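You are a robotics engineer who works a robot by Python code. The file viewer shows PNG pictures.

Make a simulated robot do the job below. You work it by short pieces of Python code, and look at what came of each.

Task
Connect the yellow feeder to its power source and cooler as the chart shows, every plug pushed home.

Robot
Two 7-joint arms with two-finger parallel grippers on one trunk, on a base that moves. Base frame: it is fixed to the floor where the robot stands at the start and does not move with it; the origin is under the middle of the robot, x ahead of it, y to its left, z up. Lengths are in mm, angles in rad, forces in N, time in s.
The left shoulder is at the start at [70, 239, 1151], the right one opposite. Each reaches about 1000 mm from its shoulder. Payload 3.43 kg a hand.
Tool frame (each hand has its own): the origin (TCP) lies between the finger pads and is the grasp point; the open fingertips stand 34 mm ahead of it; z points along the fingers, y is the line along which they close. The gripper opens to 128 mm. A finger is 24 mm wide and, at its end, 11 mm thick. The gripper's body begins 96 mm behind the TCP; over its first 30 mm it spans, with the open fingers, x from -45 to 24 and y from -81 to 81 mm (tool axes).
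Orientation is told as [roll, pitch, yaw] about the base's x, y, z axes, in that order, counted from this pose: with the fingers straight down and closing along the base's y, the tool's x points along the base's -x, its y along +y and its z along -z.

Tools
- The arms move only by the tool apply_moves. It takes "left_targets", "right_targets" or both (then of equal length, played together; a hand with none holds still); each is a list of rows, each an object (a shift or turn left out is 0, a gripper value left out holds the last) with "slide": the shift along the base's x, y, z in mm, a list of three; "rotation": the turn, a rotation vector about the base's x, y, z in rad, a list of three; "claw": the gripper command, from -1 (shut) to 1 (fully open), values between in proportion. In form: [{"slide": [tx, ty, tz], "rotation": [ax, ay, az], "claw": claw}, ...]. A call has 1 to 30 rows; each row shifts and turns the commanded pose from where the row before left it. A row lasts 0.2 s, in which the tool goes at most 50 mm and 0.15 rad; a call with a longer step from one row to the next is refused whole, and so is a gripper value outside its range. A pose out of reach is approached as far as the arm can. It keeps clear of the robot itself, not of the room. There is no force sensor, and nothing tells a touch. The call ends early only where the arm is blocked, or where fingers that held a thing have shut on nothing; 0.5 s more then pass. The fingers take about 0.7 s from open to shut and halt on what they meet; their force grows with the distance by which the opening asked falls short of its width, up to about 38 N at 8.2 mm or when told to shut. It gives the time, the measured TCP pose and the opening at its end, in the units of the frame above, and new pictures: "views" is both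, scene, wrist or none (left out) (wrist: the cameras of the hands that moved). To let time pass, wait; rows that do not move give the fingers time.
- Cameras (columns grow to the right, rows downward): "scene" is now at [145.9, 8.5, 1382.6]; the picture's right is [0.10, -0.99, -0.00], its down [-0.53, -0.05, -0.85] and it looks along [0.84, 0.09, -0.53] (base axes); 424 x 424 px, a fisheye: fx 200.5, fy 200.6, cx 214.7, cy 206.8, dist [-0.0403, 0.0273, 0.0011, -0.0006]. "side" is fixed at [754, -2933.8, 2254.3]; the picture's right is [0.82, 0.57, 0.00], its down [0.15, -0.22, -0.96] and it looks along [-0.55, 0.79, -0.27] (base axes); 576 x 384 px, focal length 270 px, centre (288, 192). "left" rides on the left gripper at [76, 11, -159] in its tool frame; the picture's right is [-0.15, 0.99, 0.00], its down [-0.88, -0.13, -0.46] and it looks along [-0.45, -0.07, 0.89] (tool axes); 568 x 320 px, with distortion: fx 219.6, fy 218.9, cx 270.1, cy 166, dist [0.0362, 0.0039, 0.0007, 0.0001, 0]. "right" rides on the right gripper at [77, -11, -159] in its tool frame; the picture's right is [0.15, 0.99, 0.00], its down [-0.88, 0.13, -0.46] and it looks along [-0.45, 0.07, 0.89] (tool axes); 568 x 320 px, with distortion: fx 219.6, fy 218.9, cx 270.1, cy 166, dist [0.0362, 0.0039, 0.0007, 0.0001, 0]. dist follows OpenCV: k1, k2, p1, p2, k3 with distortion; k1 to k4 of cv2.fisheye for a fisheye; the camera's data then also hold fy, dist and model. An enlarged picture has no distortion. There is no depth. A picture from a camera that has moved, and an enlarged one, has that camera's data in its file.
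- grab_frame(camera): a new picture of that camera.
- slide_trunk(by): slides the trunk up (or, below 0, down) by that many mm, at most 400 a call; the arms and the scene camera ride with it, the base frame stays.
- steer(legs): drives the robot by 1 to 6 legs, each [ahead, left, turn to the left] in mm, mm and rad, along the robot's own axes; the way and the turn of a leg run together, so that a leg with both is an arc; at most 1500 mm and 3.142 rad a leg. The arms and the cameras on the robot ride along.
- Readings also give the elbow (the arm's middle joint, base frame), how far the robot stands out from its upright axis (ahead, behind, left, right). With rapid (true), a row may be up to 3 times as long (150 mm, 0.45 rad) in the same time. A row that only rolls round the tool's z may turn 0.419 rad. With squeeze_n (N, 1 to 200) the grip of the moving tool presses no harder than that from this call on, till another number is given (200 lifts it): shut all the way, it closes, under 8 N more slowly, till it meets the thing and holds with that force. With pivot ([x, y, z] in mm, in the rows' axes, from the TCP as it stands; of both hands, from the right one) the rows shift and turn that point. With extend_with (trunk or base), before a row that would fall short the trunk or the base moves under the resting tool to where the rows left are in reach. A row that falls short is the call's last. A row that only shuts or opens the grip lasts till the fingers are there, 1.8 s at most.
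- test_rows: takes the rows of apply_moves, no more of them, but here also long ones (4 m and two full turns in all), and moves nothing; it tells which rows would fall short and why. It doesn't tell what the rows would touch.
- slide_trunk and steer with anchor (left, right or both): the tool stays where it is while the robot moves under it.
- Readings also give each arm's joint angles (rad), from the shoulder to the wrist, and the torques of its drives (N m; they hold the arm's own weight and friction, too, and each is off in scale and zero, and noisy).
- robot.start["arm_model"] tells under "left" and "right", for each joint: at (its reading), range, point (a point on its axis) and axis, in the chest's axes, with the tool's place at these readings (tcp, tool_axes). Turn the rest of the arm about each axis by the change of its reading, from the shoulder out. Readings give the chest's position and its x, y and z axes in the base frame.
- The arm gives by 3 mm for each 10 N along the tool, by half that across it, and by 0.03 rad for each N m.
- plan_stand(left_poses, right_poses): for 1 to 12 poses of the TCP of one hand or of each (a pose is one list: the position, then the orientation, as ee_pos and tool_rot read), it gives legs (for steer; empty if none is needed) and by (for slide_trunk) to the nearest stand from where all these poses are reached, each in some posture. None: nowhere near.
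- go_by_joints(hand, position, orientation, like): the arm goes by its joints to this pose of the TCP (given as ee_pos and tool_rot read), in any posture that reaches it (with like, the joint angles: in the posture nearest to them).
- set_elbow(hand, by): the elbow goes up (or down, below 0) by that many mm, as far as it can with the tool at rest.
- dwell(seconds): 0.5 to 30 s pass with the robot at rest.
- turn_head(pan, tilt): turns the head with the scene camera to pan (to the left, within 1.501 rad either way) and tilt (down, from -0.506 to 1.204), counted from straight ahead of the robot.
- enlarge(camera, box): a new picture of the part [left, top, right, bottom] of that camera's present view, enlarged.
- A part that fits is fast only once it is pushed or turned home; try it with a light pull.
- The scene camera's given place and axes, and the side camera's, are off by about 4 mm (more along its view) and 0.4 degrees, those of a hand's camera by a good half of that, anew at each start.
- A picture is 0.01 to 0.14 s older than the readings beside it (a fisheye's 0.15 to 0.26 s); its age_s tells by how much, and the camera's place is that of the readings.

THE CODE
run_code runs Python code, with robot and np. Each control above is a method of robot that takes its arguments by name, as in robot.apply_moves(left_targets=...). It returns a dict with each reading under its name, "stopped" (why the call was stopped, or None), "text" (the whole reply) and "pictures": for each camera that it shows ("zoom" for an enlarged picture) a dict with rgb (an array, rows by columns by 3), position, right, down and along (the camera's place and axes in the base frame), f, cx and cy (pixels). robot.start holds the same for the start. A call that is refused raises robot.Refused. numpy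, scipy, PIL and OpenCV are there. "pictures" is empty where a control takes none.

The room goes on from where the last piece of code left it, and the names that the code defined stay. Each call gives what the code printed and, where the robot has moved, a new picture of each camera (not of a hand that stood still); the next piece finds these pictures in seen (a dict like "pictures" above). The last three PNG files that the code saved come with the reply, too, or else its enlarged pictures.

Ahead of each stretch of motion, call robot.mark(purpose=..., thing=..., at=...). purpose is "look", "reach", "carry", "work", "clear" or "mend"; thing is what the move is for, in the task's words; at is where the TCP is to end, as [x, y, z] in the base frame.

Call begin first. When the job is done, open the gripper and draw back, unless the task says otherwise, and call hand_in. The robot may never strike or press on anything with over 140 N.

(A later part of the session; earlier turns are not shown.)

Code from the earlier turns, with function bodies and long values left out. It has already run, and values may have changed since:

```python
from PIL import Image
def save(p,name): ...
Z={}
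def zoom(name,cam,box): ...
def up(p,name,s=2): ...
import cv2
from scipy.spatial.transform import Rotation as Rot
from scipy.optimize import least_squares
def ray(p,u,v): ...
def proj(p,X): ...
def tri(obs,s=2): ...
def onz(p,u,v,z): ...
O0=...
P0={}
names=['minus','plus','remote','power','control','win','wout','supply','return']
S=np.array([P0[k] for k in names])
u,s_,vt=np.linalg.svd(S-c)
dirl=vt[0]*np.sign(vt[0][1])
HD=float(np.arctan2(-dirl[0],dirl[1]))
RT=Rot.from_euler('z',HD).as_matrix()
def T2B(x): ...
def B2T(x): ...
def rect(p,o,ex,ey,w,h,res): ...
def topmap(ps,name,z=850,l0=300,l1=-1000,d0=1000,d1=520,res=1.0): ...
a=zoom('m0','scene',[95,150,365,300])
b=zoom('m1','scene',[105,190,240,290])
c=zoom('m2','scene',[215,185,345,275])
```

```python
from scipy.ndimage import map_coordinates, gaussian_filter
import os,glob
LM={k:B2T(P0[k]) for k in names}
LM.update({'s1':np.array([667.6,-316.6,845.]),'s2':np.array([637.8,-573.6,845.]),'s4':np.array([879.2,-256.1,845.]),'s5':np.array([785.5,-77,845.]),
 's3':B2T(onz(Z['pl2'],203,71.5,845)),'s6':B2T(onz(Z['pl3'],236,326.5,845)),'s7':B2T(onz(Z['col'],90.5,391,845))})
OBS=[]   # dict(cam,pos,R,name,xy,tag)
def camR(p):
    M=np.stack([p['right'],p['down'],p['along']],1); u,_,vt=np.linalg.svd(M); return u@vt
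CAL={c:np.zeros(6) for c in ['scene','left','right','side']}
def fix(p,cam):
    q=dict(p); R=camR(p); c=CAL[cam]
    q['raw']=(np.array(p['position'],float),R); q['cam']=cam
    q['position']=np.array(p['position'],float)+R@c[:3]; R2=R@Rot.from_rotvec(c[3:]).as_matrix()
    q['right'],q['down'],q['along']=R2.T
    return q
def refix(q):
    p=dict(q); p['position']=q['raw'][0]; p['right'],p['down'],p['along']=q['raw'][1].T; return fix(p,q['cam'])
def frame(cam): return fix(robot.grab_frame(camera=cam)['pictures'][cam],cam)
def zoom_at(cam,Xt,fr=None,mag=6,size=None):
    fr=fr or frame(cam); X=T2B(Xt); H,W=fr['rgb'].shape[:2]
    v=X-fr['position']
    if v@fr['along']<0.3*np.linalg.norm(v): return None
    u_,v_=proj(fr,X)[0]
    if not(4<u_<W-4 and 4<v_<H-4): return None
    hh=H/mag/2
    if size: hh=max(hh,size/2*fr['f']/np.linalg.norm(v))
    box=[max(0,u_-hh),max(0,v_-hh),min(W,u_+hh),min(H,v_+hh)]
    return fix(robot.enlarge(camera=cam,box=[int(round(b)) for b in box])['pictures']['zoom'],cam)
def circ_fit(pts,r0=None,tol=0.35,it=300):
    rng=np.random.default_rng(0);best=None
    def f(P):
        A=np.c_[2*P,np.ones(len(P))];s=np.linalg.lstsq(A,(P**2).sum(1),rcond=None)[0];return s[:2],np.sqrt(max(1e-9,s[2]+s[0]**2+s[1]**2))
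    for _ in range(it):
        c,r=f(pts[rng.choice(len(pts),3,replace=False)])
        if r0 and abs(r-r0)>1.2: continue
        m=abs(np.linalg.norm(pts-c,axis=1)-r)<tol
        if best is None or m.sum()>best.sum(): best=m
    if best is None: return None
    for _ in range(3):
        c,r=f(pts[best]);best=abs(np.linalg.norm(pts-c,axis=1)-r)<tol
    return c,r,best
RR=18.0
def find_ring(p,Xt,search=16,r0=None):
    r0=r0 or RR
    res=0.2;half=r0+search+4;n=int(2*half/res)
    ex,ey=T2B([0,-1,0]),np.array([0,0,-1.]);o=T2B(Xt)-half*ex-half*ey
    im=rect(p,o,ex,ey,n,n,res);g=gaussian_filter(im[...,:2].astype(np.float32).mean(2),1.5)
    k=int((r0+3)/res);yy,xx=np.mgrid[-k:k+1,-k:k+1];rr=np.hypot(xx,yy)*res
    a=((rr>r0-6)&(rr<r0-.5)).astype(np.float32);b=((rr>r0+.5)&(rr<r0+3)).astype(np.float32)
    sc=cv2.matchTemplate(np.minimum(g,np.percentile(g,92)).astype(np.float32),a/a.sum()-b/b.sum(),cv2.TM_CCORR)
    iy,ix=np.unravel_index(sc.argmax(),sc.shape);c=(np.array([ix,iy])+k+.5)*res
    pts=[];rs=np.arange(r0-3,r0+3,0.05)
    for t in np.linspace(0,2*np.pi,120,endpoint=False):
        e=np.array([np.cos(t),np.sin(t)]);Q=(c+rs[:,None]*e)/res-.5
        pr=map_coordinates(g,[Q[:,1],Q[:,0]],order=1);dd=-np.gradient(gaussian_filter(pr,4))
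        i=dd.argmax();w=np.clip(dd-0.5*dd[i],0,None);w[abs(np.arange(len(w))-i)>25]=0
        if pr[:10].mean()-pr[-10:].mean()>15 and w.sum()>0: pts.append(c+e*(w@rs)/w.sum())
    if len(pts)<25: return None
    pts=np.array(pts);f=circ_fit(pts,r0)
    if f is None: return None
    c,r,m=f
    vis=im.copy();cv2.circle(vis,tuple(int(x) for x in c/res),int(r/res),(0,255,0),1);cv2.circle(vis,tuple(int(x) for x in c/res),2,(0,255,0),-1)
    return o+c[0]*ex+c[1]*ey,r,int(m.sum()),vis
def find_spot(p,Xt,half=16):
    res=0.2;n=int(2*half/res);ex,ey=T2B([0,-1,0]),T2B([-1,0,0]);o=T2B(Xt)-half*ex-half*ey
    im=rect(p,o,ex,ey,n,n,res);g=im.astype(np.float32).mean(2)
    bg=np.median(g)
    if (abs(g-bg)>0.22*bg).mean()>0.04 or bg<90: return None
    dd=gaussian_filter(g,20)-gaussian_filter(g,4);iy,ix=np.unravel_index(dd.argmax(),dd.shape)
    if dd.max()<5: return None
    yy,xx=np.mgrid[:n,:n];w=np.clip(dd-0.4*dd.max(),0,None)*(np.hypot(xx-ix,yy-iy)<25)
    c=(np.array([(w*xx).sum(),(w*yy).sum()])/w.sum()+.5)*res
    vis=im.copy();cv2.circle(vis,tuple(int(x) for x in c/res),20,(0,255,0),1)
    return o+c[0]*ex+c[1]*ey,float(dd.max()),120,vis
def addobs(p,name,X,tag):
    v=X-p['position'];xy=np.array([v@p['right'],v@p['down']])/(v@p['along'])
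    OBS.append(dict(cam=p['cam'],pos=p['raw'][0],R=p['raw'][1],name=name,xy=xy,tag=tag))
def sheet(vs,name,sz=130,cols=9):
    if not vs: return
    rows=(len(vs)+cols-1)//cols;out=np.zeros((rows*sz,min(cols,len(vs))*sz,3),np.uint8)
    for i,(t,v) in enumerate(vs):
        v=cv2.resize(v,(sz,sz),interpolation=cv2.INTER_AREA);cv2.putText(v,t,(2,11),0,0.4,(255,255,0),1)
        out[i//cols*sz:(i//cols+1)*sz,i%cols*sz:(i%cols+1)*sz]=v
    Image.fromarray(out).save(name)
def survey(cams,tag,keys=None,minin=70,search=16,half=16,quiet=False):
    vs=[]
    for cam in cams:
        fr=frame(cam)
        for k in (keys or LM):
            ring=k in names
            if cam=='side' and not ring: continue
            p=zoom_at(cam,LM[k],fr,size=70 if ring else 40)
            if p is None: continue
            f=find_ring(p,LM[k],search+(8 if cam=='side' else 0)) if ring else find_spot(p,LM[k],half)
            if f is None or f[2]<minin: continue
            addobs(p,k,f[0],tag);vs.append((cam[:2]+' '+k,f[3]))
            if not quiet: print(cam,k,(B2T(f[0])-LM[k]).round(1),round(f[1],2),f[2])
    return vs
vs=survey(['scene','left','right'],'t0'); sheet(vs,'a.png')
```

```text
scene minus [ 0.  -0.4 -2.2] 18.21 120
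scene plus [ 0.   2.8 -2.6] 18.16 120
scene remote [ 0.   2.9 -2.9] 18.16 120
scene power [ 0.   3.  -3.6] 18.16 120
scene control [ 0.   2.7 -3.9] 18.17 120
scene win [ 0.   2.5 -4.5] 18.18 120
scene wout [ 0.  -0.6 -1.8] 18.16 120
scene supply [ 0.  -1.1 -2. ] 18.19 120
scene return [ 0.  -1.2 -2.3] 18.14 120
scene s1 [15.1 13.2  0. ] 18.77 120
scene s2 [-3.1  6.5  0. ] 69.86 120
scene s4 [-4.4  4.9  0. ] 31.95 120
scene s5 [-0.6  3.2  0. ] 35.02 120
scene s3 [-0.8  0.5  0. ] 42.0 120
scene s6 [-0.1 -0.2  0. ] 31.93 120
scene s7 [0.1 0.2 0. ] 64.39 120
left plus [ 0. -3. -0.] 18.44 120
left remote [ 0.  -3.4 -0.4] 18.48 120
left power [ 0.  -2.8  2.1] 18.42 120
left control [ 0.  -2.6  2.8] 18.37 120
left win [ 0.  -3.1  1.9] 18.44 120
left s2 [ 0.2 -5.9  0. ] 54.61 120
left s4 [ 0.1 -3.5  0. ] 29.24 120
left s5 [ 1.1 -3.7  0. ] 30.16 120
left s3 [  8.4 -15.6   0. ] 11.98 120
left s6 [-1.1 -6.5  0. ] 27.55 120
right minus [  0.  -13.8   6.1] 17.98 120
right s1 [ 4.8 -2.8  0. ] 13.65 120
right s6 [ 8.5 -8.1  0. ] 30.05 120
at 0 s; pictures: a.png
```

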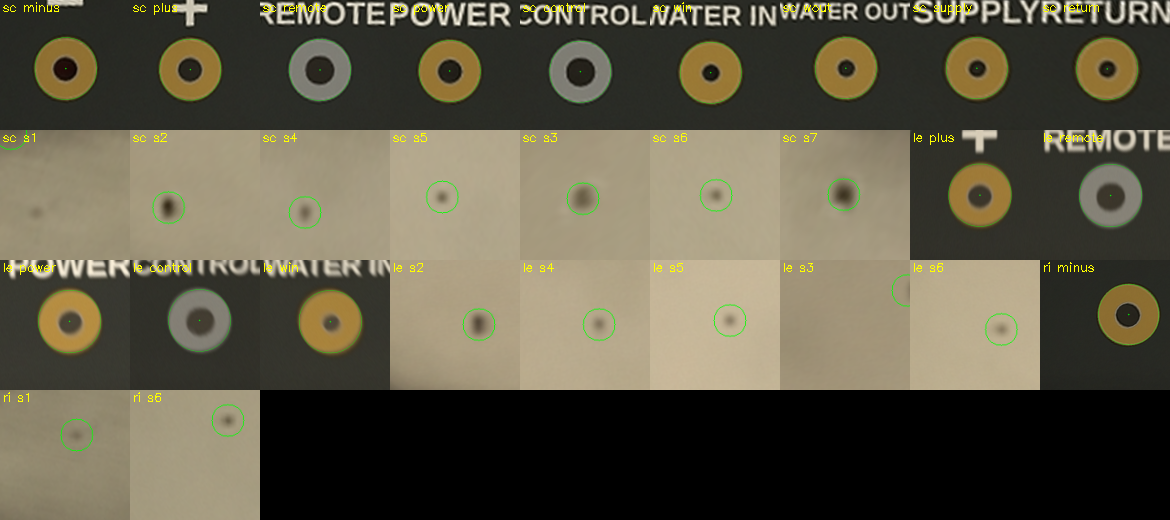

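```python
OBS[:]=[o for o in OBS if (o['cam'],o['name']) not in [('scene','s1'),('left','s3')]]
VIEW={}
def bundle(verbose=True,sp=0.4,sr=0.001):
    keys=list(LM);cams=['scene','left','right'];views=sorted({(o['cam'],o['tag']) for o in OBS if o['cam'] in cams})
    ob=[o for o in OBS if o['cam'] in cams]
    ik=np.array([keys.index(o['name']) for o in ob]);ic=np.array([cams.index(o['cam']) for o in ob]);iv=np.array([views.index((o['cam'],o['tag'])) for o in ob])
    pos=np.array([o['pos'] for o in ob]);R=np.array([o['R'] for o in ob]);xy=np.array([o['xy'] for o in ob])
    dm=np.c_[xy,np.ones(len(xy))];dm/=np.linalg.norm(dm,axis=1)[:,None]
    L0=np.array([LM[k] for k in keys]);nk=len(keys);isr=np.array([k in names for k in keys])
    sig=np.array([[3,3,5,.005,.005,.005],[1.7,1.7,3,.003,.003,.003],[1.7,1.7,3,.003,.003,.003]])
    def parts(x): return x[:3*nk].reshape(-1,3),x[3*nk:3*nk+18].reshape(3,6)*sig,x[3*nk+18:].reshape(-1,6)*np.array([sp]*3+[sr]*3)
    def err(x):
        L,C,V=parts(x);c=C[ic]+V[iv]
        v=np.einsum('ni,nij->nj',T2B(L[ik])-pos,R)-c[:,:3];v=Rot.from_rotvec(-c[:,3:]).apply(v)
        return np.cross(v,dm),np.linalg.norm(v,axis=1)
    def f(x):
        L,C,V=parts(x);e,dist=err(x);e=e/np.hypot(0.12,dist*0.0003)[:,None]
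        Lr=L[isr];A=np.c_[Lr[:,1],np.ones(len(Lr))];pl=Lr[:,0]-A@np.linalg.lstsq(A,Lr[:,0],rcond=None)[0]
        return np.r_[e.ravel(),x[3*nk:],((L-L0)/100).ravel(),(Lr[:,2]-Lr[:,2].mean())/0.1,pl/0.15,(L[~isr,2]-L[~isr,2].mean())/0.05]
    x0=np.r_[L0.ravel(),(np.array([CAL[c] for c in cams])/sig).ravel(),np.zeros(6*len(views))]
    s=least_squares(f,x0,loss='soft_l1',f_scale=2.5)
    L,C,V=parts(s.x);sd=np.sqrt(np.diag(np.linalg.inv(s.jac.T@s.jac)))
    for i,k in enumerate(keys): LM[k]=L[i]
    for i,c in enumerate(cams): CAL[c]=C[i]
    for i,v in enumerate(views): VIEW[v]=V[i]
    e=np.linalg.norm(err(s.x)[0],axis=1)
    print('cost',round(s.cost,1),'n',len(ob),'rms',e.std().round(2),'worst',[(ob[i]['cam'],ob[i]['tag'],ob[i]['name'],round(e[i],2)) for i in np.argsort(-e)[:3]])
    if verbose:
        for i,k in enumerate(keys): print(k,L[i].round(2),sd[3*i:3*i+3].round(2))
        for c in cams: print(c,CAL[c][:3].round(2),(CAL[c][3:]*1000).round(1))
        for v in views[-8:]: print(v,VIEW[v][:3].round(2),(VIEW[v][3:]*1000).round(1))
bundle()
for c in ['left','right']:
    f=robot.grab_frame(camera=c); print(f.keys(), f['pictures'][c]['position'],f['pictures'][c]['along'])
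AM=robot.start['arm_model']
def fk(h,q):
    m=AM[h];R=np.eye(3);t=np.zeros(3);pts=[]
    for a,p,d in zip(m['axis'],m['point'],np.array(q)-m['at']):
        a=np.array(a);a/=np.linalg.norm(a);p=np.array(p);pts.append(R@p+t);Ri=Rot.from_rotvec(a*d).as_matrix()
        t=t+R@(p-Ri@p);R=R@Ri
    return R@np.array(m['tcp'])+t,R@np.array(m['tool_axes']).T,pts
R0=np.diag([-1.,1,-1])
TILT=np.radians(20)
def toolR(yaw,tilt=None):  # in table frame; plug heading = yaw
    tilt=TILT if tilt is None else tilt
    return (Rot.from_euler('z',yaw)*Rot.from_euler('y',-tilt)).as_matrix()@R0
def ik(h,P,R,q0):
    rg=np.array(AM[h]['range'])
    def f(q):
        p,r,_=fk(h,q);m=np.minimum(q-rg[:,0],rg[:,1]-q)
        return np.r_[(p-P)/2,Rot.from_matrix(r@R.T).as_rotvec()*100,np.exp(-m*4)]
    s=least_squares(f,np.clip(q0,rg[:,0]+.01,rg[:,1]-.01),bounds=(rg[:,0],rg[:,1]));q=s.x
    return q,np.linalg.norm(s.fun[:6]),np.minimum(q-rg[:,0],rg[:,1]-q).min()
hp=np.pi/2
tg={'left':[(803,153,855,hp),(912,-500,920,0),(740,-350,856,hp),(912,-68,920,0),(698,-280,859,hp),(912,22,920,0),(625,-280,855,hp),(912,-414,920,0)],
'right':[(803,-305,855,-hp),(912,-775,920,0),(698,-735,859,-hp),(720,-500,1080,-1),(912,-233,920,0),(628,-740,855,-hp),(912,-675,920,0),(740,-800,856,-hp),(912,-323,920,0)]}
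for st in [(230,-360,1300),(230,-360,1400),(270,-360,1350)]:
    print(st)
    for h in tg:
        q=np.array(AM[h]['at']);out=[]
        for d,l,z,y in tg[h]:
            R=toolR(y);P=np.array([d,l,z])-28*R[:,2]-np.array(st)
            q,e,m=ik(h,P,R,q);out.append((round(e,2),round(m,2)))
        print(h,[(float(a),float(b)) for a,b in out])
```

```text
cost 4.4 n 27 rms 0.04 worst [('scene', 't0', 's6', np.float64(0.17)), ('scene', 't0', 'minus', np.float64(0.11)), ('scene', 't0', 'win', np.float64(0.09))]
minus [933.83 107.77 925.16] [3.07 2.14 3.5 ]
plus [934.14  17.97 925.17] [3.07 1.92 3.49]
remote [934.48 -72.   925.18] [3.09 1.84 3.49]
power [ 935.03 -236.96  925.17] [3.19 2.06 3.49]
control [ 935.33 -327.01  925.17] [3.27 2.36 3.49]
win [ 935.62 -417.12  925.16] [3.36 2.75 3.49]
wout [ 935.96 -507.25  925.18] [3.48 3.17 3.49]
supply [ 936.56 -682.65  925.18] [3.74 4.15 3.5 ]
return [ 936.91 -783.1   925.17] [3.92 4.79 3.5 ]
s1 [ 666.48 -316.52  849.46] [2.4  1.84 3.73]
s2 [ 639.18 -574.93  849.46] [2.5  3.4  3.73]
s4 [ 879.38 -258.4   849.46] [3.03 2.11 3.73]
s5 [787.8  -80.64 849.46] [2.55 1.76 3.73]
s3 [ 858.03 -887.35  849.46] [3.78 5.39 3.73]
s6 [724.96 123.96 849.46] [2.34 2.06 3.73]
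s7 [ 917.48 -618.05  849.46] [3.64 3.74 3.73]
scene [ 3.38 -1.21  1.56] [ 6.1  2.2 -2.6]
left [0.52 0.47 1.3 ] [-1.5 -0.6  2.1]
right [ 0.72 -1.   -1.24] [ 2.3  2.3 -2. ]
('left', 't0') [0.03 0.03 0.02] [-0.2 -0.1  0.2]
('right', 't0') [ 0.04 -0.05 -0.02] [ 0.2  0.2 -0.2]
('scene', 't0') [ 0.05 -0.02  0.01] [ 0.2  0.1 -0.1]
dict_keys(['stopped', 'text', 'taken', 'pictures']) [ 631.5  249.4 1486.4] [ 0.45  -0.065 -0.891]
dict_keys(['stopped', 'text', 'taken', 'pictures']) [ 386.3 -255.2 1427.4] [ 0.449  0.069 -0.891]
(230, -360, 1300)
left [(0.0, 0.63), (0.0, 0.33), (0.0, 0.44), (0.0, 0.76), (0.0, 0.52), (0.0, 0.7), (0.0, 0.46), (0.0, 0.52)]
right [(0.0, 0.29), (0.0, 0.62), (0.0, 0.43), (0.0, 0.32), (0.0, 0.36), (0.01, 0.24), (0.0, 0.78), (0.0, 0.56), (0.0, 0.56)]
(230, -360, 1400)
left [(0.0, 0.75), (0.0, 0.29), (0.0, 0.43), (0.0, 0.71), (0.0, 0.52), (0.0, 0.72), (0.0, 0.48), (0.0, 0.49)]
right [(0.01, 0.25), (0.0, 0.64), (0.0, 0.59), (0.0, 0.34), (0.0, 0.33), (0.0, 0.43), (0.0, 0.73), (0.0, 0.67), (0.0, 0.53)]
(270, -360, 1350)
left [(0.0, 0.67), (0.0, 0.34), (0.0, 0.44), (0.0, 0.68), (0.0, 0.5), (0.0, 0.74), (0.0, 0.45), (0.0, 0.53)]
right [(0.0, 0.3), (0.0, 0.7), (0.0, 0.4), (0.01, 0.21), (0.0, 0.38), (0.01, 0.23), (0.0, 0.69), (0.0, 0.55), (0.0, 0.57)]
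at 0 s; pictures: none, as the robot has not moved
```

```python
def show(r):
    print('stopped',r['stopped'],'t',r['t'])
    for h in ['left','right']:
        print(h,'T',B2T(r[h+'_ee_pos']).round(1),'rot',np.array(r[h+'_tool_rot']),'grip',r[h+'_grip_width'],'q',np.array(r[h+'_joint angles']).round(2),'elbow',B2T(r[h+'_elbow']).round(0))
    global ST; ST=r
robot.mark(purpose='reach',thing='red lead',at=T2B([803,143,885]).tolist())
r=robot.slide_trunk(by=200,anchor='both'); show(r)
x,y,hd=r['robot x, y, heading']; th=HD-hd; goal=T2B([230,-360,0])[:2]-[x,y]
V=np.array([[np.sin(th),-(1-np.cos(th))],[1-np.cos(th),np.sin(th)]])/th
leg=np.linalg.solve(V,Rot.from_euler('z',-hd).as_matrix()[:2,:2]@goal); print(leg,th)
if r['stopped'] is None:
    r=robot.steer(legs=[[float(leg[0]),float(leg[1]),float(th)]]); show(r)
    r=robot.turn_head(pan=0,tilt=1.0); print(r['text']); ST=r
    print(B2T([*r['robot x, y, heading'][:2],0]))
```

```text
stopped None t 3.5
left T [ 746.4  -36.2 1325.9] rot [ 0.     0.002 -0.002] grip 128.1 q [ 2.13  0.48 -2.04  1.22 -1.05  1.57 -2.52] elbow [ 533.  231. 1549.]
right T [ 340.7 -396.2 1267.7] rot [0. 0. 0.] grip 127.8 q [ 1.89  0.9  -1.5   2.19 -1.22  1.72 -1.82] elbow [ 118. -642. 1444.]
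[ 296.177 -312.645] 0.37533859199228403
stopped None t 6.9
left T [ 937.8 -120.7 1326.7] rot [-0.002  0.002  0.374] grip 128.1 q [ 2.13  0.48 -2.04  1.22 -1.05  1.58 -2.52] elbow [ 644.   53. 1548.]
right T [ 691.3 -602.1 1269.1] rot [0.003 0.003 0.373] grip 127.8 q [ 1.9   0.9  -1.5   2.19 -1.22  1.72 -1.82] elbow [ 573. -915. 1446.]
t: 8.2
left_ee_pos: [919.0, 230.8, 1326.3]
left_tool_rot: [-0.002, 0.003, 0.374]
left_grip_width: 128.1
left_joint angles: [2.131, 0.48, -2.044, 1.215, -1.049, 1.576, -2.524]
left_joint torques: [25.71, -1.36, 10.06, -3.61, -0.1, 0.17, 0.02]
left_elbow: [580.0, 284.6, 1547.8]
right_ee_pos: [864.2, -307.0, 1267.9]
right_tool_rot: [0.003, 0.003, 0.373]
right_grip_width: 127.8
right_joint angles: [1.895, 0.904, -1.496, 2.19, -1.215, 1.717, -1.822]
right_joint torques: [19.03, -6.0, 7.55, -5.72, 0.02, -0.16, 0.28]
right_elbow: [868.2, -642.2, 1445.9]
trunk travel left (down, up): [-831.0, 109.0]
robot x, y, heading: [344.5, -252.3, 0.376]
stands out: [763.0, 299.0, 498.0, 628.0]
chest position: [352.2, -249.1, 1348.9]
chest axes: [[0.9309, 0.3652, -0.0042], [-0.3652, 0.9309, 0.0004], [0.004, 0.0012, 1.0]]
head pan, tilt: [-0.002, 0.998]
[ 228.388 -360.797    0.   ]
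at 8 s; pictures: scene, right, left, side
```

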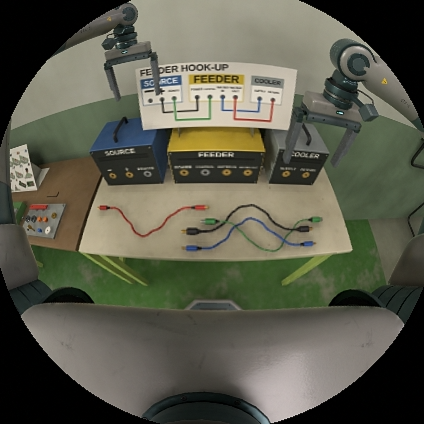

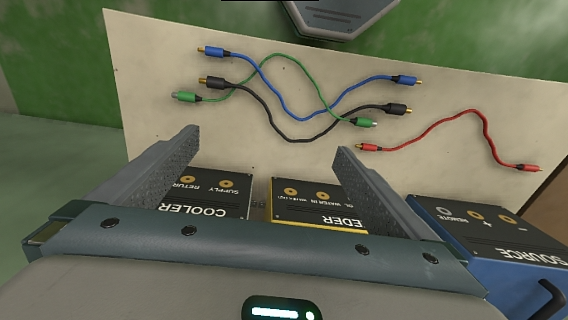

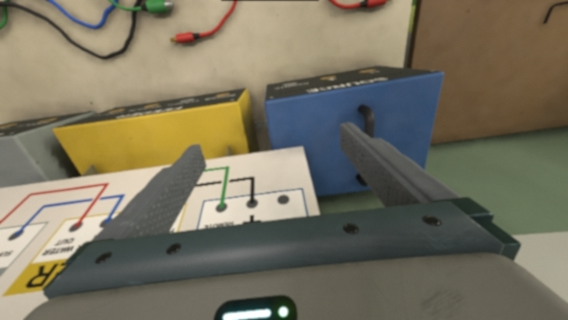

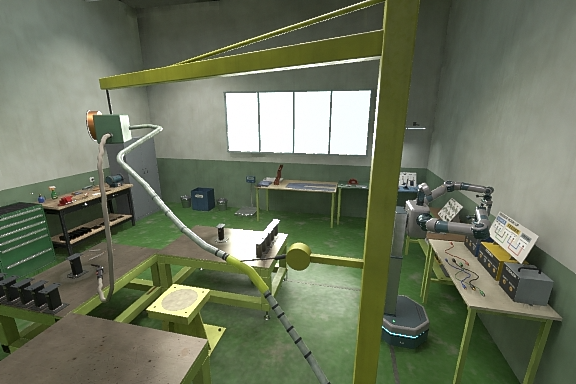

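```python
vs=survey(['scene','left','right'],'t1',half=11); sheet(vs,'a.png')
p=zoom('chart','scene',[135,58,300,135]); up(p,'b.png')
bundle(sp=0.6,sr=0.001)
```

```text
scene minus [ 0.   0.9 -4.1] 18.18 119
scene plus [ 0.   0.7 -4.3] 18.19 120
scene remote [ 0.   0.6 -4. ] 18.19 120
scene power [ 0.   0.3 -4.4] 18.19 120
scene control [ 0.   0.3 -4. ] 18.15 120
scene win [ 0.  -0.3 -4.5] 18.2 120
scene wout [ 0.  -0.6 -4.7] 18.21 120
scene supply [ 0.  -1.  -4.7] 18.23 120
scene return [ 0.  -1.  -4.5] 18.14 120
scene s1 [-3.   0.2  0. ] 12.42 120
scene s2 [-2.8  0.9  0. ] 57.71 120
scene s4 [-3.4 -0.   0. ] 32.71 120
scene s5 [-3.1 -0.7  0. ] 31.11 120
scene s3 [-3.8  2.2  0. ] 44.61 120
scene s6 [-2.6 -1.1  0. ] 31.59 120
left minus [ 0.  -6.3 18.9] 17.88 78
left plus [ 0.  -3.  18.8] 17.78 86
left remote [ 0.  0. 17.] 17.77 81
left power [ 0.   5.1 16.5] 17.9 72
left control [ 0.   7.4 15.6] 17.91 76
left s4 [2.1 1.6 0. ] 27.45 120
left s5 [2.4 1.4 0. ] 28.46 120
right minus [ 0.  -7.2  5.4] 17.93 120
right plus [ 0.  -6.1  5.1] 17.95 120
right remote [ 0.  -4.9  4.7] 17.96 120
right win [ 0.  -1.6  3.4] 17.98 120
right wout [ 0.  -0.9  3.2] 18.02 120
right supply [0.  0.1 2.6] 18.08 120
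right return [0.  0.6 2.3] 18.03 120
right s1 [1.7 0.3 0. ] 10.92 120
right s2 [1.6 0.1 0. ] 51.81 120
right s5 [2.6 0.6 0. ] 30.22 120
right s3 [1.4 0.3 0. ] 39.64 120
right s6 [2.8 0.7 0. ] 26.43 120
chart 1.87 times; it has an f, cx and cy of its own (424, 424, 3) 375.5 203.4 474.5
cost 12.5 n 61 rms 0.05 worst [('scene', 't1', 'control', np.float64(0.24)), ('scene', 't1', 'plus', np.float64(0.24)), ('scene', 't0', 's4', np.float64(0.22))]
minus [933.66 109.88 924.91] [1.32 1.27 1.74]
plus [933.97  19.87 924.91] [1.29 1.19 1.74]
remote [934.26 -70.38 924.94] [1.27 1.15 1.74]
power [ 934.76 -235.72  924.92] [1.29 1.2  1.74]
control [ 935.05 -325.95  924.95] [1.32 1.27 1.74]
win [ 935.29 -416.27  924.91] [1.36 1.37 1.74]
wout [ 935.59 -506.57  924.92] [1.42 1.49 1.74]
supply [ 936.15 -682.14  924.92] [1.56 1.8  1.74]
return [ 936.49 -782.54  924.93] [1.65 2.02 1.74]
s1 [ 665.06 -315.35  849.35] [1.33 1.22 1.76]
s2 [ 638.13 -574.38  849.35] [1.49 1.57 1.76]
s4 [ 878.77 -257.01  849.35] [1.34 1.2  1.76]
s5 [787.   -78.98 849.35] [1.27 1.13 1.76]
s3 [ 857.39 -886.59  849.35] [1.78 2.25 1.76]
s6 [723.96 126.15 849.35] [1.3  1.25 1.76]
s7 [ 916.68 -617.1   849.35] [1.76 1.77 1.76]
scene [ 3.48 -1.65 -1.19] [ 6.4  1.  -2.9]
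left [ 0.9   0.26 -0.76] [ 0.3 -0.4  1.7]
right [ 1.09 -1.91 -2.77] [ 3.6  3.  -2.5]
('left', 't0') [0.42 0.26 0.06] [-0.5  0.2  0.5]
('left', 't1') [-0.3  -0.23 -0.09] [ 0.5 -0.3 -0.3]
('right', 't0') [-0.09 -0.01 -0.13] [0.  0.1 0.6]
('right', 't1') [ 0.22 -0.21  0.02] [ 0.3  0.2 -0.9]
('scene', 't0') [0.01 0.31 0.02] [-0.9  0.1  0.2]
('scene', 't1') [ 0.12 -0.38 -0.04] [ 1.2 -0.1 -0.3]
at 8 s; pictures: a.png, b.png
```

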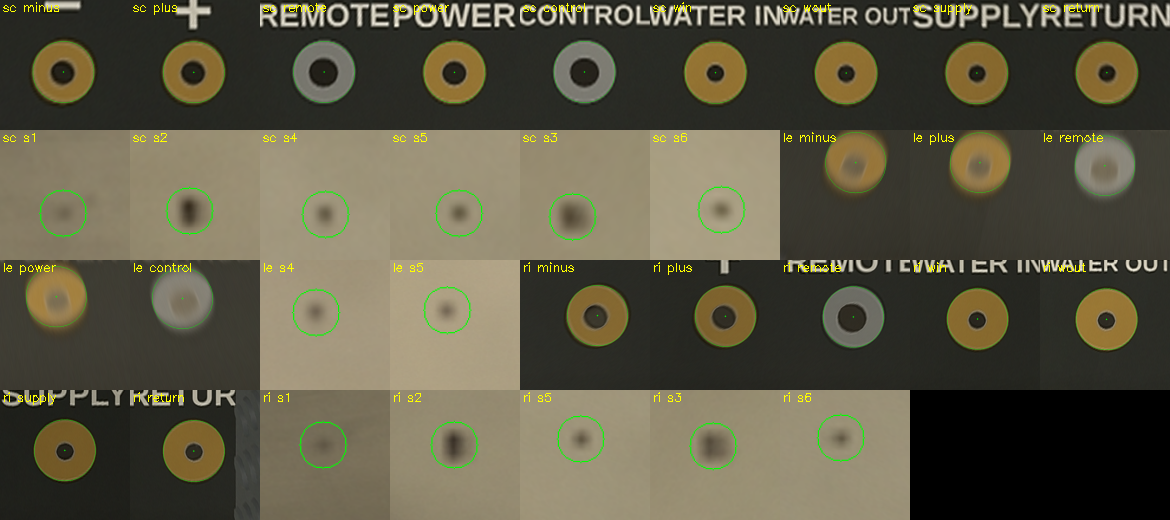

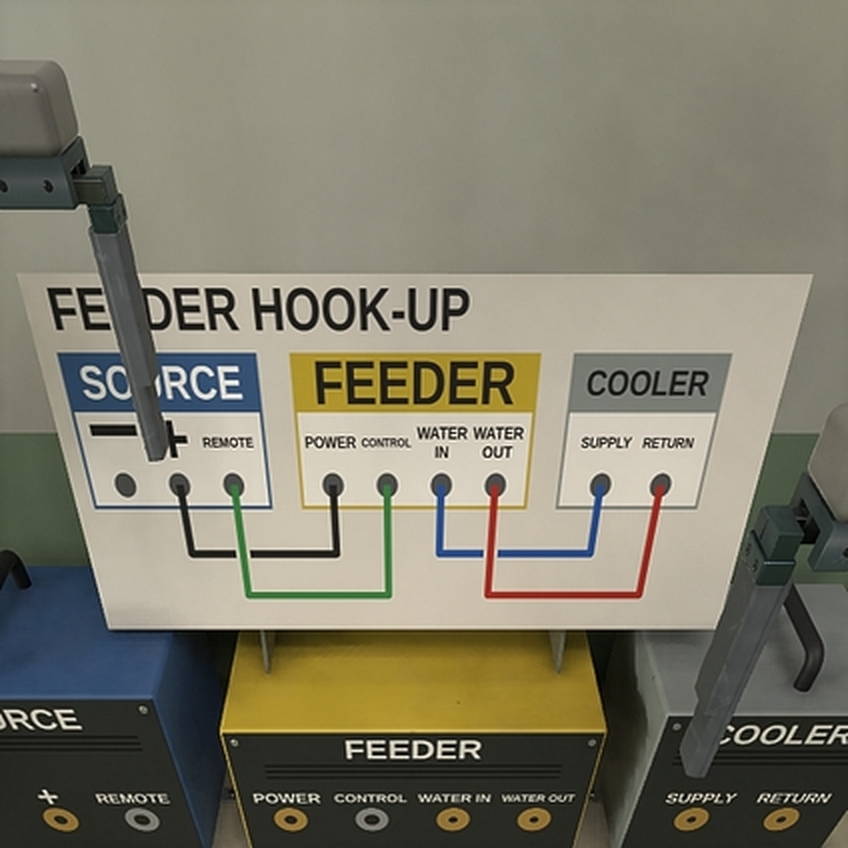

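```python
OBS[:]=[o for o in OBS if not(o['cam']=='left' and o['tag']=='t1' and o['name'] in names)]
def tile(ps,name,s=1,cols=2):
    ims=[cv2.resize(p['rgb'] if isinstance(p,dict) else p,None,fx=s,fy=s,interpolation=cv2.INTER_CUBIC) for p in ps if p is not None]
    h=max(i.shape[0] for i in ims);w=max(i.shape[1] for i in ims);rows=(len(ims)+cols-1)//cols
    out=np.zeros((rows*h,min(cols,len(ims))*w,3),np.uint8)
    for i,im in enumerate(ims): out[i//cols*h:i//cols*h+im.shape[0],i%cols*w:i%cols*w+im.shape[1]]=im
    Image.fromarray(out).save(name)
fr=frame('right')
PL={'RL':[803,153,860],'RR':[803,-308,860],'GL':[740,-352,860],'GR':[740,-803,860],'BL':[698,-280,863],'BR':[698,-742,863],'UL':[625,-280,860],'UR':[628,-742,860]}
ZP={k:zoom_at('right',PL[k],fr) for k in PL}
tile([ZP[k] for k in ['RL','RR','GL','GR','BL','BR','UL','UR']],'a.png')
fs=frame('scene')
p1=zoom_at('scene',B2T(ST['right_ee_pos'])+[0,0,110],fs,size=330);p2=zoom_at('side',B2T(ST['right_ee_pos'])+[0,0,110])
tile([p1,p2],'b.png',s=1.4)
```

```text
at 8 s; pictures: a.png, b.png
```

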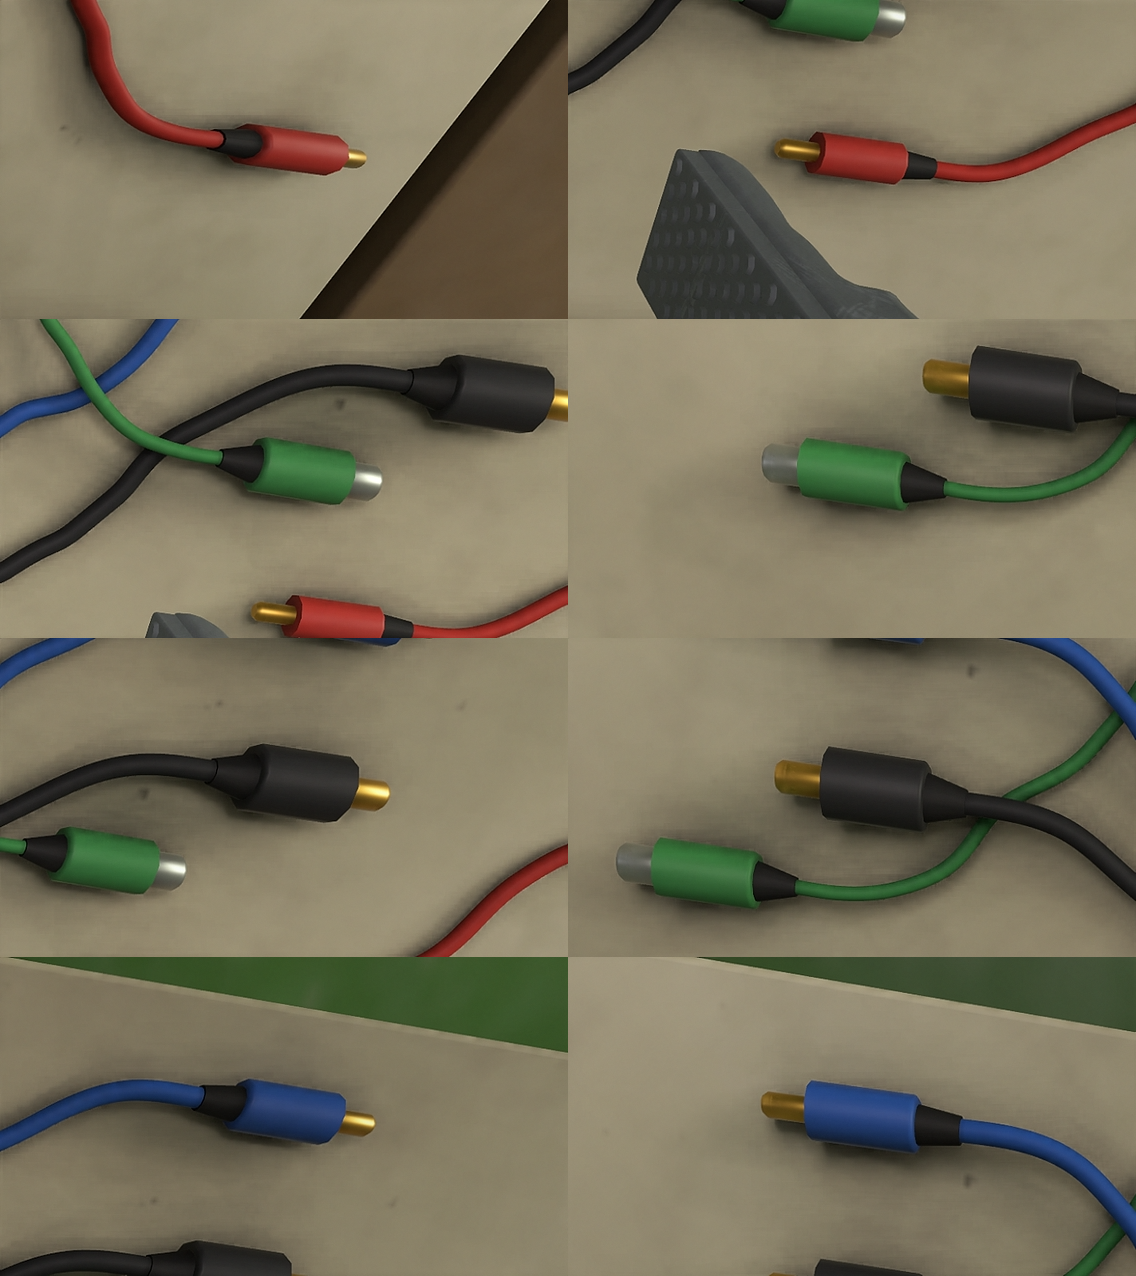

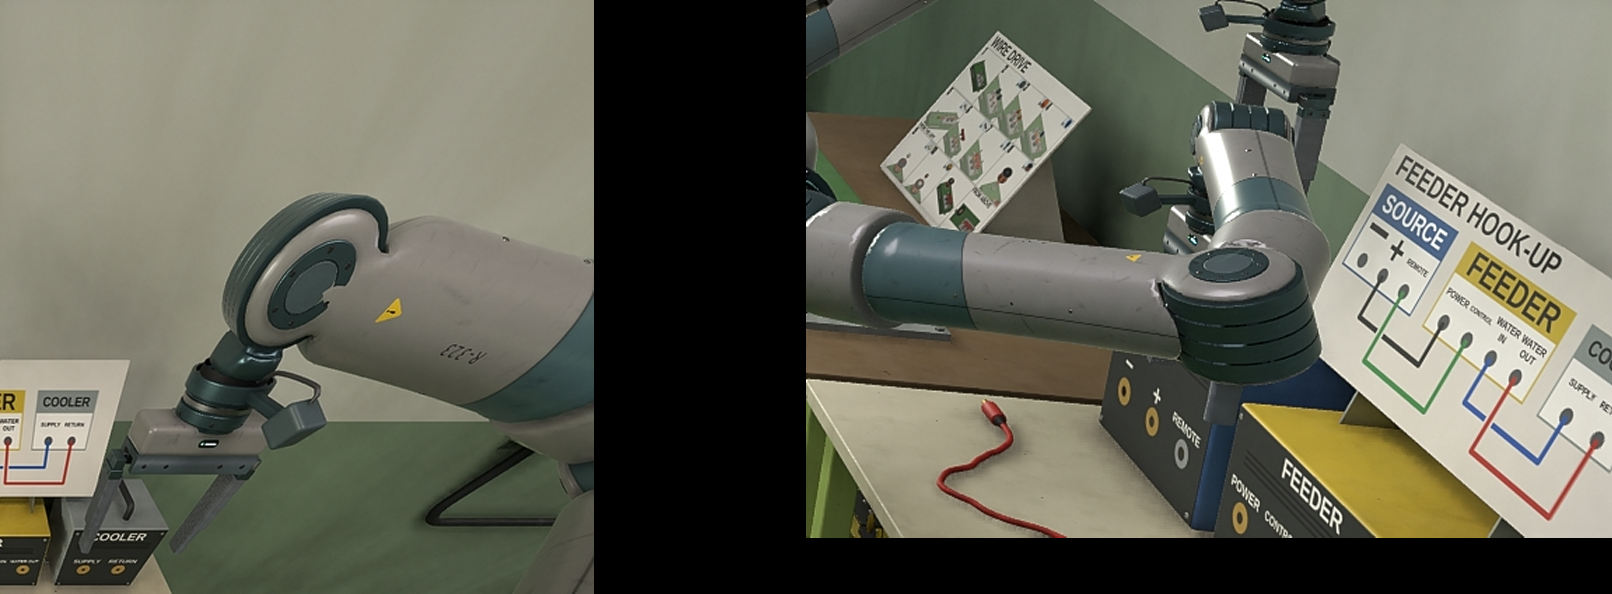

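```python
DIM={'R':dict(A=20.,Lb=42.,rp=4.5,Lp=18.,Lc=16.,r1=7.,r2=4.8),'G':dict(A=22.,Lb=42.,rp=7.8,Lp=15.,Lc=16.,r1=7.7,r2=3.8),'B':dict(A=28.,Lb=42.,rp=6.5,Lp=18.,Lc=16.,r1=9.8,r2=5.3)}
DIM['U']=DIM['R']
def plug_parts(D):
    a8=np.arange(8)*np.pi/4+np.pi/8;a=np.arange(24)*np.pi/12;Rc=D['A']/2/np.cos(np.pi/8)
    ring=lambda s,r,a:np.c_[np.full(len(a),s),r*np.cos(a),r*np.sin(a)]
    body=np.r_[ring(0,Rc,a8),ring(-D['Lb']+2,Rc,a8),ring(-D['Lb'],Rc-1.5,a8)]
    pin=np.r_[ring(0,D['rp'],a),ring(D['Lp']-3,D['rp'],a),ring(D['Lp'],D['rp']-2,a)]
    cone=np.r_[ring(-D['Lb'],D['r1'],a),ring(-D['Lb']-D['Lc'],D['r2'],a)]
    return [pin,body,cone]
def plugR(x): return Rot.from_euler('ZYX',[x[3],x[4],x[5]]).as_matrix()   # yaw, pitch (+ = nose down), roll
def plug_world(x,Pm): return T2B(x[:3]+Pm@plugR(x).T)
def tool_pose(h,st=None):
    st=st or ST
    return B2T(st[h+'_ee_pos']),RT.T@Rot.from_euler('xyz',st[h+'_tool_rot']).as_matrix()@R0
def occluded(p,Xw,st):
    m=np.zeros(len(Xw),bool)
    for h in ['left','right']:
        P,R=tool_pose(h,st);w=st[h+'_grip_width']/2
        o=(B2T(p['position'])-P)@R;X=(B2T(Xw)-P)@R;d=X-o
        own=p['cam']==h
        bx=[([-13,w+(2.5 if own else 0),-96],[13,w+14,35]),([-13,-w-14,-96],[13,-w-(2.5 if own else 0),35]),([-45,-81,-135],[22 if own else 26,81,-96])]
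        if not own: bx+=[([-40,-40,-280],[40,40,-130]),([50,-35,-195],[105,35,-150])]
        for lo,hi in bx:
            t1=(np.array(lo)-o)/d;t2=(np.array(hi)-o)/d;tn=np.minimum(t1,t2).max(1);tf=np.maximum(t1,t2).min(1)
            m|=(tn<tf)&(tn<1)&(tf>0)
    return m
def colclass(c,kind,part):
    r,g,b=c[...,0],c[...,1],c[...,2]
    if part==2 or (part==1 and kind=='B'): return (c.max(-1)<95)&(c.max(-1)-c.min(-1)<22)
    if part==0: return (c.max(-1)-c.min(-1)<35) if kind=='G' else (r>1.7*b)&(g>1.3*b)&(r<1.9*g)
    return {'R':(r>1.8*g),'G':(g>1.3*r),'U':(b>1.4*r)}[kind]
def samples(p,x,D,st,step=1.2):
    parts=plug_parts(D);uvs=[proj(p,plug_world(x,P)) for P in parts]
    hulls=[cv2.convexHull(u.astype(np.float32),returnPoints=False)[:,0] for u in uvs]
    sc=p['f']/((T2B(x[:3])-p['position'])@p['along'])
    cs=((B2T(p['position'])-x[:3])@plugR(x))[0]
    front={0:[1,2] if cs<0 else [],1:([0] if cs>0 else [])+([2] if cs<-D['Lb'] else []),2:[0,1] if cs>-D['Lb'] else []}
    out=[]
    for i,(u,hl) in enumerate(zip(uvs,hulls)):
        cen=u.mean(0);acc=0
        for a,b in zip(hl,np.roll(hl,-1)):
            e=u[b]-u[a];L=np.linalg.norm(e)
            if L<1e-6: continue
            n=np.array([e[1],-e[0]])/L;n*=np.sign(n@(u[a]-cen))
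            while acc<L:
                t=acc/L;q=u[a]+t*e;acc+=step*sc
                if any(cv2.pointPolygonTest(uvs[j][hulls[j]].astype(np.float32),(float(q[0]),float(q[1])),True)>-0.7*sc for j in front[i]): continue
                out.append((i,a,b,t,*q,*n))
            acc-=L
    out=np.array(out);Pm=smp_pts(out,parts)
    out=out[~occluded(p,plug_world(x,Pm),st)]
    return out,sc
def smp_pts(s,parts):
    off=np.cumsum([0]+[len(P) for P in parts]);V=np.concatenate(parts);o=off[s[:,0].astype(int)]
    return V[o+s[:,1].astype(int)]*(1-s[:,3:4])+V[o+s[:,2].astype(int)]*s[:,3:4]
def edges(p,s,sc,kind,rng):
    if 'lab' not in p:
        p['sm']=cv2.GaussianBlur(p['rgb'].astype(np.float32),(0,0),1.0);p['lab']=cv2.cvtColor(p['sm']/255,cv2.COLOR_RGB2Lab)*np.array([1,1.3,1.3],np.float32)
    n=int(max(3,rng*sc)*2);ts=np.arange(-n,n+1)*0.5
    Q=s[:,None,4:6]+ts[None,:,None]*s[:,None,6:8]-0.5;Q=Q.astype(np.float32)
    pr=cv2.remap(p['lab'],Q[...,0],Q[...,1],cv2.INTER_LINEAR,borderMode=cv2.BORDER_REPLICATE);g=np.linalg.norm(np.gradient(pr,axis=1),axis=2)
    Qi=(Q-max(2.5,0.7*sc)*s[:,None,6:8]).astype(np.float32);ci=cv2.remap(p['sm'],Qi[...,0],Qi[...,1],cv2.INTER_LINEAR)
    ok=np.zeros(g.shape,bool)
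    for i in range(3): m=s[:,0]==i;ok[m]=colclass(ci[m],kind,i)
    pk=np.zeros(g.shape,bool);pk[:,1:-1]=(g[:,1:-1]>=g[:,2:])&(g[:,1:-1]>=g[:,:-2])
    scv=g*ok*pk*np.exp(-0.5*(ts/(n*0.5))**2);j=scv.argmax(1);r=np.arange(len(s));good=scv[r,j]>0.35
    H,W=p['rgb'].shape[:2];good&=(s[:,4]>4)&(s[:,4]<W-4)&(s[:,5]>4)&(s[:,5]<H-4)
    w=np.clip(g-0.7*g[r,j][:,None],0,None)*(abs(np.arange(len(ts))[None]-j[:,None])<=5);t=(w*ts).sum(1)/(w.sum(1)+1e-9)
    return s[good],(s[:,4:6]+t[:,None]*s[:,6:8])[good]
def fit_plug(kind,ps,x0,sig=(10,10,10,.3,.1,.2),free=(),rngs=(5,4,3,2,1.5,1,1),st=None,xp=None,wt=None):
    st=st or ST;D=dict(DIM[kind]);x=np.array(x0,float);xp=x.copy() if xp is None else np.array(xp,float);d0=np.array([D[k] for k in free]);wt=wt or [1]*len(ps)
    for rng in rngs:
        E=[]
        for p in ps:
            s,sc=samples(p,x,D,st);E.append((*edges(p,s,sc,kind,rng),sc) if len(s) else (s,np.zeros((0,2)),sc))
        def f(v):
            DD=dict(D);DD.update(zip(free,v[6:]));parts=plug_parts(DD)
            rs=[((proj(p,plug_world(v[:6],smp_pts(s,parts)))-e)*s[:,6:8]).sum(1)/sc/0.3*w for p,(s,e,sc),w in zip(ps,E,wt) if len(s)]
            rs=np.concatenate(rs);c=max(1,rng/1.5);rs=np.sign(rs)*c*np.sqrt(np.log1p((rs/c)**2))
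            return np.r_[rs*0.5,(v[:6]-xp)/np.array(sig),(v[6:]-d0)/3]
        so=least_squares(f,np.r_[x,[D[k] for k in free]],x_scale=np.r_[1,1,1,.03,.03,.1,np.ones(len(free))]);x=so.x[:6];D.update(zip(free,so.x[6:]))
    vis=[]
    for p,(s,e,sc) in zip(ps,E):
        im=p['rgb'].copy();s2,_=samples(p,x,D,st)
        for q in s2[:,4:6]: cv2.circle(im,(int((q[0]-.5)*16),int((q[1]-.5)*16)),14,(0,255,255),-1,cv2.LINE_AA,4)
        vis.append(im)
    sd=np.sqrt(np.diag(np.linalg.inv(so.jac.T@so.jac)));nn=6+len(free)
    return dict(x=x,D=D,vis=vis,sd=sd[:6],n=[len(e[0]) for e in E],rms=float(np.sqrt((so.fun[:-nn]**2).mean())*0.6))
bundle(False,0.6,0.001)
ZT=LM['s1'][2];FP={};vv=[]
for k in PL:
    sg=1 if k[1]=='L' else -1;A=DIM[k[0]]['A']
    x0=[PL[k][0],PL[k][1]+sg*21,ZT+A/2,sg*hp,0,0]
    ps=[refix(ZP[k]),zoom_at('scene',PL[k])]
    f=fit_plug(k[0],ps,x0,sig=(10,10,2,.3,.05,.1),rngs=(9,8,6,4,3))
    f=fit_plug(k[0],ps,f['x'],free=('A','Lb','rp','Lp','Lc','r1','r2'),rngs=(3,2,1.5,1,1));FP[k]=f
    print(k,f['x'].round(3),f['n'],round(f['rms'],2),{a:round(float(b),1) for a,b in f['D'].items()});vv.append(f['vis'][0])
tile(vv,'a.png')
```

```text
cost 11.9 n 56 rms 0.05 worst [('scene', 't1', 'control', np.float64(0.21)), ('scene', 't0', 's4', np.float64(0.21)), ('scene', 't0', 's5', np.float64(0.21))]
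RL [801.966 175.879 851.789   1.579  -0.017   0.348] [132, 133] 0.23 {'A': 18.5, 'Lb': 45.9, 'rp': 2.0, 'Lp': 14.8, 'Lc': 16.0, 'r1': 7.1, 'r2': 5.1}
RR [ 803.996 -326.088  852.937   -1.567    0.001   -0.352] [154, 140] 0.18 {'A': 18.5, 'Lb': 43.4, 'rp': 4.5, 'Lp': 18.2, 'Lc': 15.9, 'r1': 6.8, 'r2': 5.0}
GL [ 736.11  -327.536  857.983    1.564    0.013    0.053] [130, 173] 0.2 {'A': 21.9, 'Lb': 40.3, 'rp': 8.3, 'Lp': 16.0, 'Lc': 16.4, 'r1': 8.2, 'r2': 3.6}
GR [ 739.135 -822.546  856.889   -1.572   -0.023   -0.046] [172, 172] 0.21 {'A': 21.9, 'Lb': 40.7, 'rp': 7.6, 'Lp': 17.1, 'Lc': 14.8, 'r1': 8.3, 'r2': 4.2}
BL [ 691.807 -256.017  857.232    1.562    0.036    0.483] [166, 159] 0.2 {'A': 26.1, 'Lb': 42.4, 'rp': 6.4, 'Lp': 17.5, 'Lc': 16.9, 'r1': 10.4, 'r2': 5.5}
BR [ 694.737 -752.841  859.598   -1.562   -0.006    0.293] [193, 192] 0.24 {'A': 26.1, 'Lb': 40.1, 'rp': 6.3, 'Lp': 20.8, 'Lc': 15.7, 'r1': 10.0, 'r2': 5.5}
UL [ 623.239 -260.702  855.38     1.572   -0.002   -0.229] [133, 166] 0.18 {'A': 18.5, 'Lb': 40.2, 'rp': 4.3, 'Lp': 18.2, 'Lc': 15.9, 'r1': 7.1, 'r2': 4.9}
UR [ 629.238 -758.381  855.616   -1.543    0.04     0.246] [168, 154] 0.19 {'A': 18.4, 'Lb': 40.8, 'rp': 4.3, 'Lp': 18.7, 'Lc': 14.7, 'r1': 7.1, 'r2': 5.0}
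at 8 s; pictures: a.png
```

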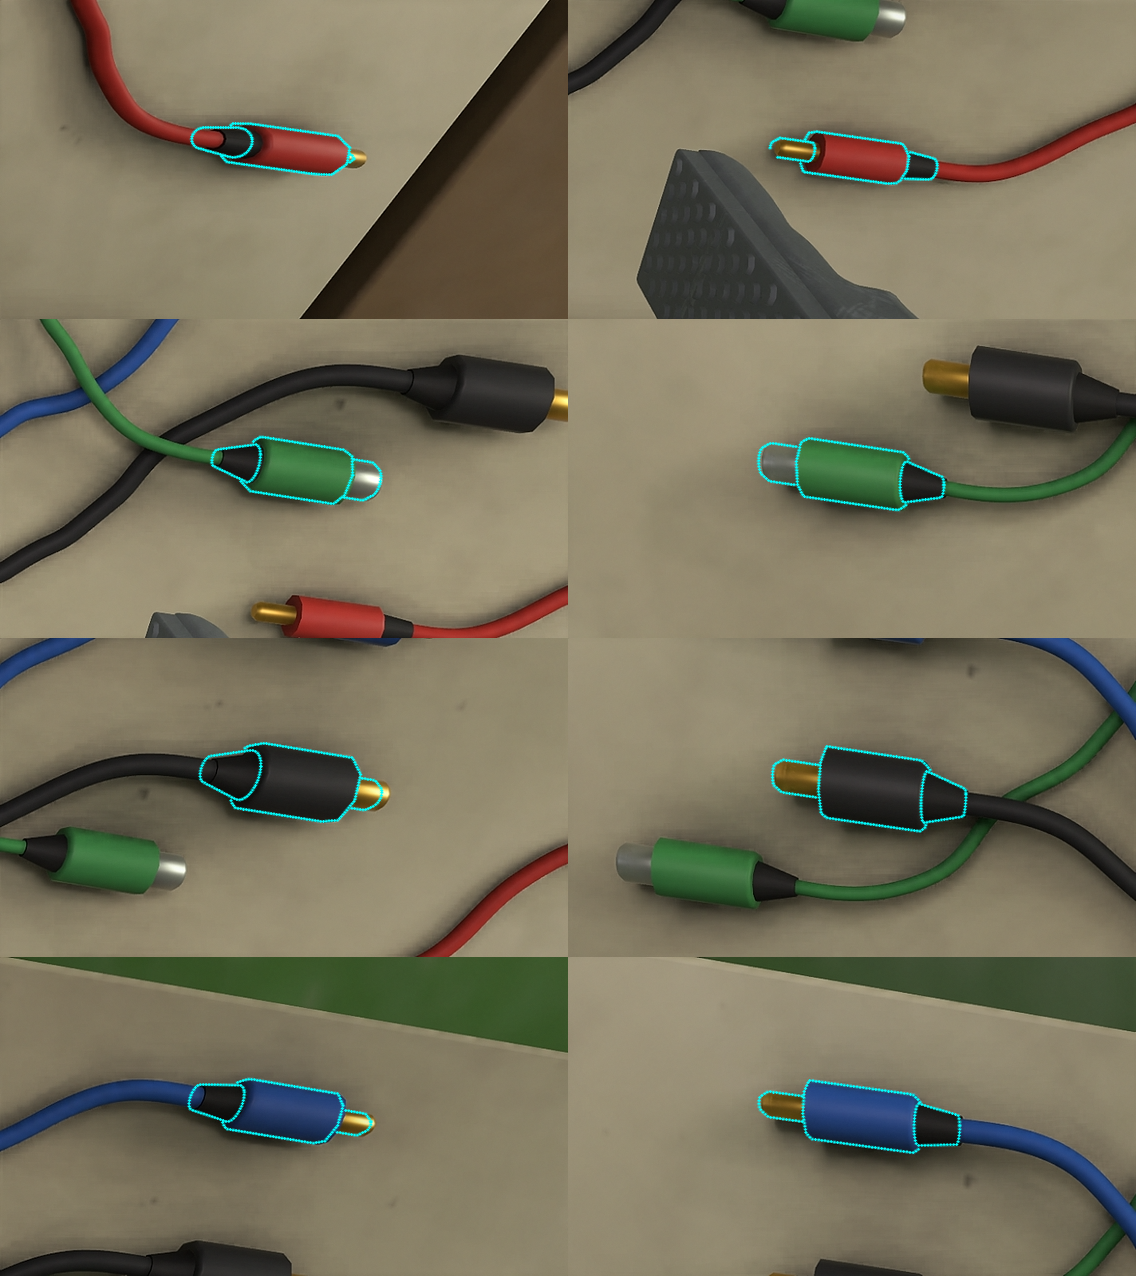

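```python
TAG='t1'
def fix(p,cam,tag=None):
    tag=tag or TAG
    q=dict(p); R=camR(p); c=CAL[cam]+VIEW.get((cam,tag),0)
    q['raw']=(np.array(p['position'],float),R); q['cam']=cam; q['tag']=tag
    q['position']=np.array(p['position'],float)+R@c[:3]; R2=R@Rot.from_rotvec(c[3:]).as_matrix()
    q['right'],q['down'],q['along']=R2.T
    return q
def refix(q):
    p=dict(q); p['position']=q['raw'][0]; p['right'],p['down'],p['along']=q['raw'][1].T; return fix(p,q['cam'],q.get('tag'))
DIM={'R':dict(A=18.,Lb=40.,rp=4.4,Lp=18.,Lc=15.,r1=7.,r2=4.9),'G':dict(A=22.,Lb=40.,rp=7.6,Lp=15.,Lc=15.,r1=8.2,r2=3.9),'B':dict(A=26.,Lb=40.,rp=6.4,Lp=19.,Lc=15.,r1=10.,r2=5.4)}
DIM['U']=DIM['R'];vv=[];v2=[]
for k in PL:
    sg=1 if k[1]=='L' else -1;A=DIM[k[0]]['A']
    x0=[FP[k]['x'][0],FP[k]['x'][1]-(3 if k[1]=='L' else 0),ZT+A/2,sg*hp,0,0]
    ps=[refix(ZP[k]),zoom_at('scene',PL[k])]
    f=fit_plug(k[0],ps,x0,sig=(10,10,.05,.3,.01,.02),rngs=(7,6,4,3,2))
    f=fit_plug(k[0],ps,f['x'],sig=(10,10,.3,.3,.02,.1),free=('A','Lb','rp','Lp','Lc','r1','r2'),rngs=(2,1.5,1,1));FP[k]=f
    print(k,f['x'].round(3),f['n'],round(f['rms'],2),{a:round(float(b),1) for a,b in f['D'].items()});vv.append(f['vis'][0]);v2.append(f['vis'][1][110:310,90:340])
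tile(vv,'a.png');tile(v2,'b.png',s=1.2,cols=4)
```

```text
RL [798.688 165.713 858.841   1.566   0.016  -0.043] [148, 150] 0.24 {'A': 17.9, 'Lb': 41.7, 'rp': 1.2, 'Lp': 19.3, 'Lc': 15.0, 'r1': 7.0, 'r2': 5.1}
RR [ 801.482 -326.497  858.695   -1.555    0.029    0.07 ] [166, 161] 0.18 {'A': 17.9, 'Lb': 40.3, 'rp': 4.3, 'Lp': 18.1, 'Lc': 15.4, 'r1': 7.0, 'r2': 4.8}
GL [ 735.401 -328.102  860.963    1.545    0.051   -0.001] [174, 172] 0.23 {'A': 22.2, 'Lb': 40.3, 'rp': 8.1, 'Lp': 16.0, 'Lc': 15.8, 'r1': 8.2, 'r2': 4.1}
GR [ 738.237 -820.607  860.967   -1.56     0.008   -0.054] [178, 181] 0.2 {'A': 21.8, 'Lb': 40.7, 'rp': 7.7, 'Lp': 16.8, 'Lc': 14.3, 'r1': 8.3, 'r2': 4.5}
BL [ 690.308 -259.675  863.174    1.577    0.004    0.122] [174, 179] 0.2 {'A': 25.7, 'Lb': 40.4, 'rp': 6.3, 'Lp': 20.3, 'Lc': 16.1, 'r1': 9.8, 'r2': 5.4}
BR [ 694.195 -751.483  863.135   -1.556    0.017   -0.133] [188, 186] 0.23 {'A': 25.7, 'Lb': 40.1, 'rp': 6.3, 'Lp': 20.6, 'Lc': 14.9, 'r1': 9.9, 'r2': 5.8}
UL [ 622.719 -261.575  858.896    1.568    0.009   -0.227] [160, 165] 0.15 {'A': 18.4, 'Lb': 40.4, 'rp': 4.2, 'Lp': 18.3, 'Lc': 15.5, 'r1': 7.0, 'r2': 5.0}
UR [ 629.042 -757.186  859.125   -1.54     0.056   -0.243] [166, 158] 0.18 {'A': 18.2, 'Lb': 40.7, 'rp': 4.4, 'Lp': 18.3, 'Lc': 14.3, 'r1': 7.0, 'r2': 5.1}
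at 8 s; pictures: a.png, b.png
```

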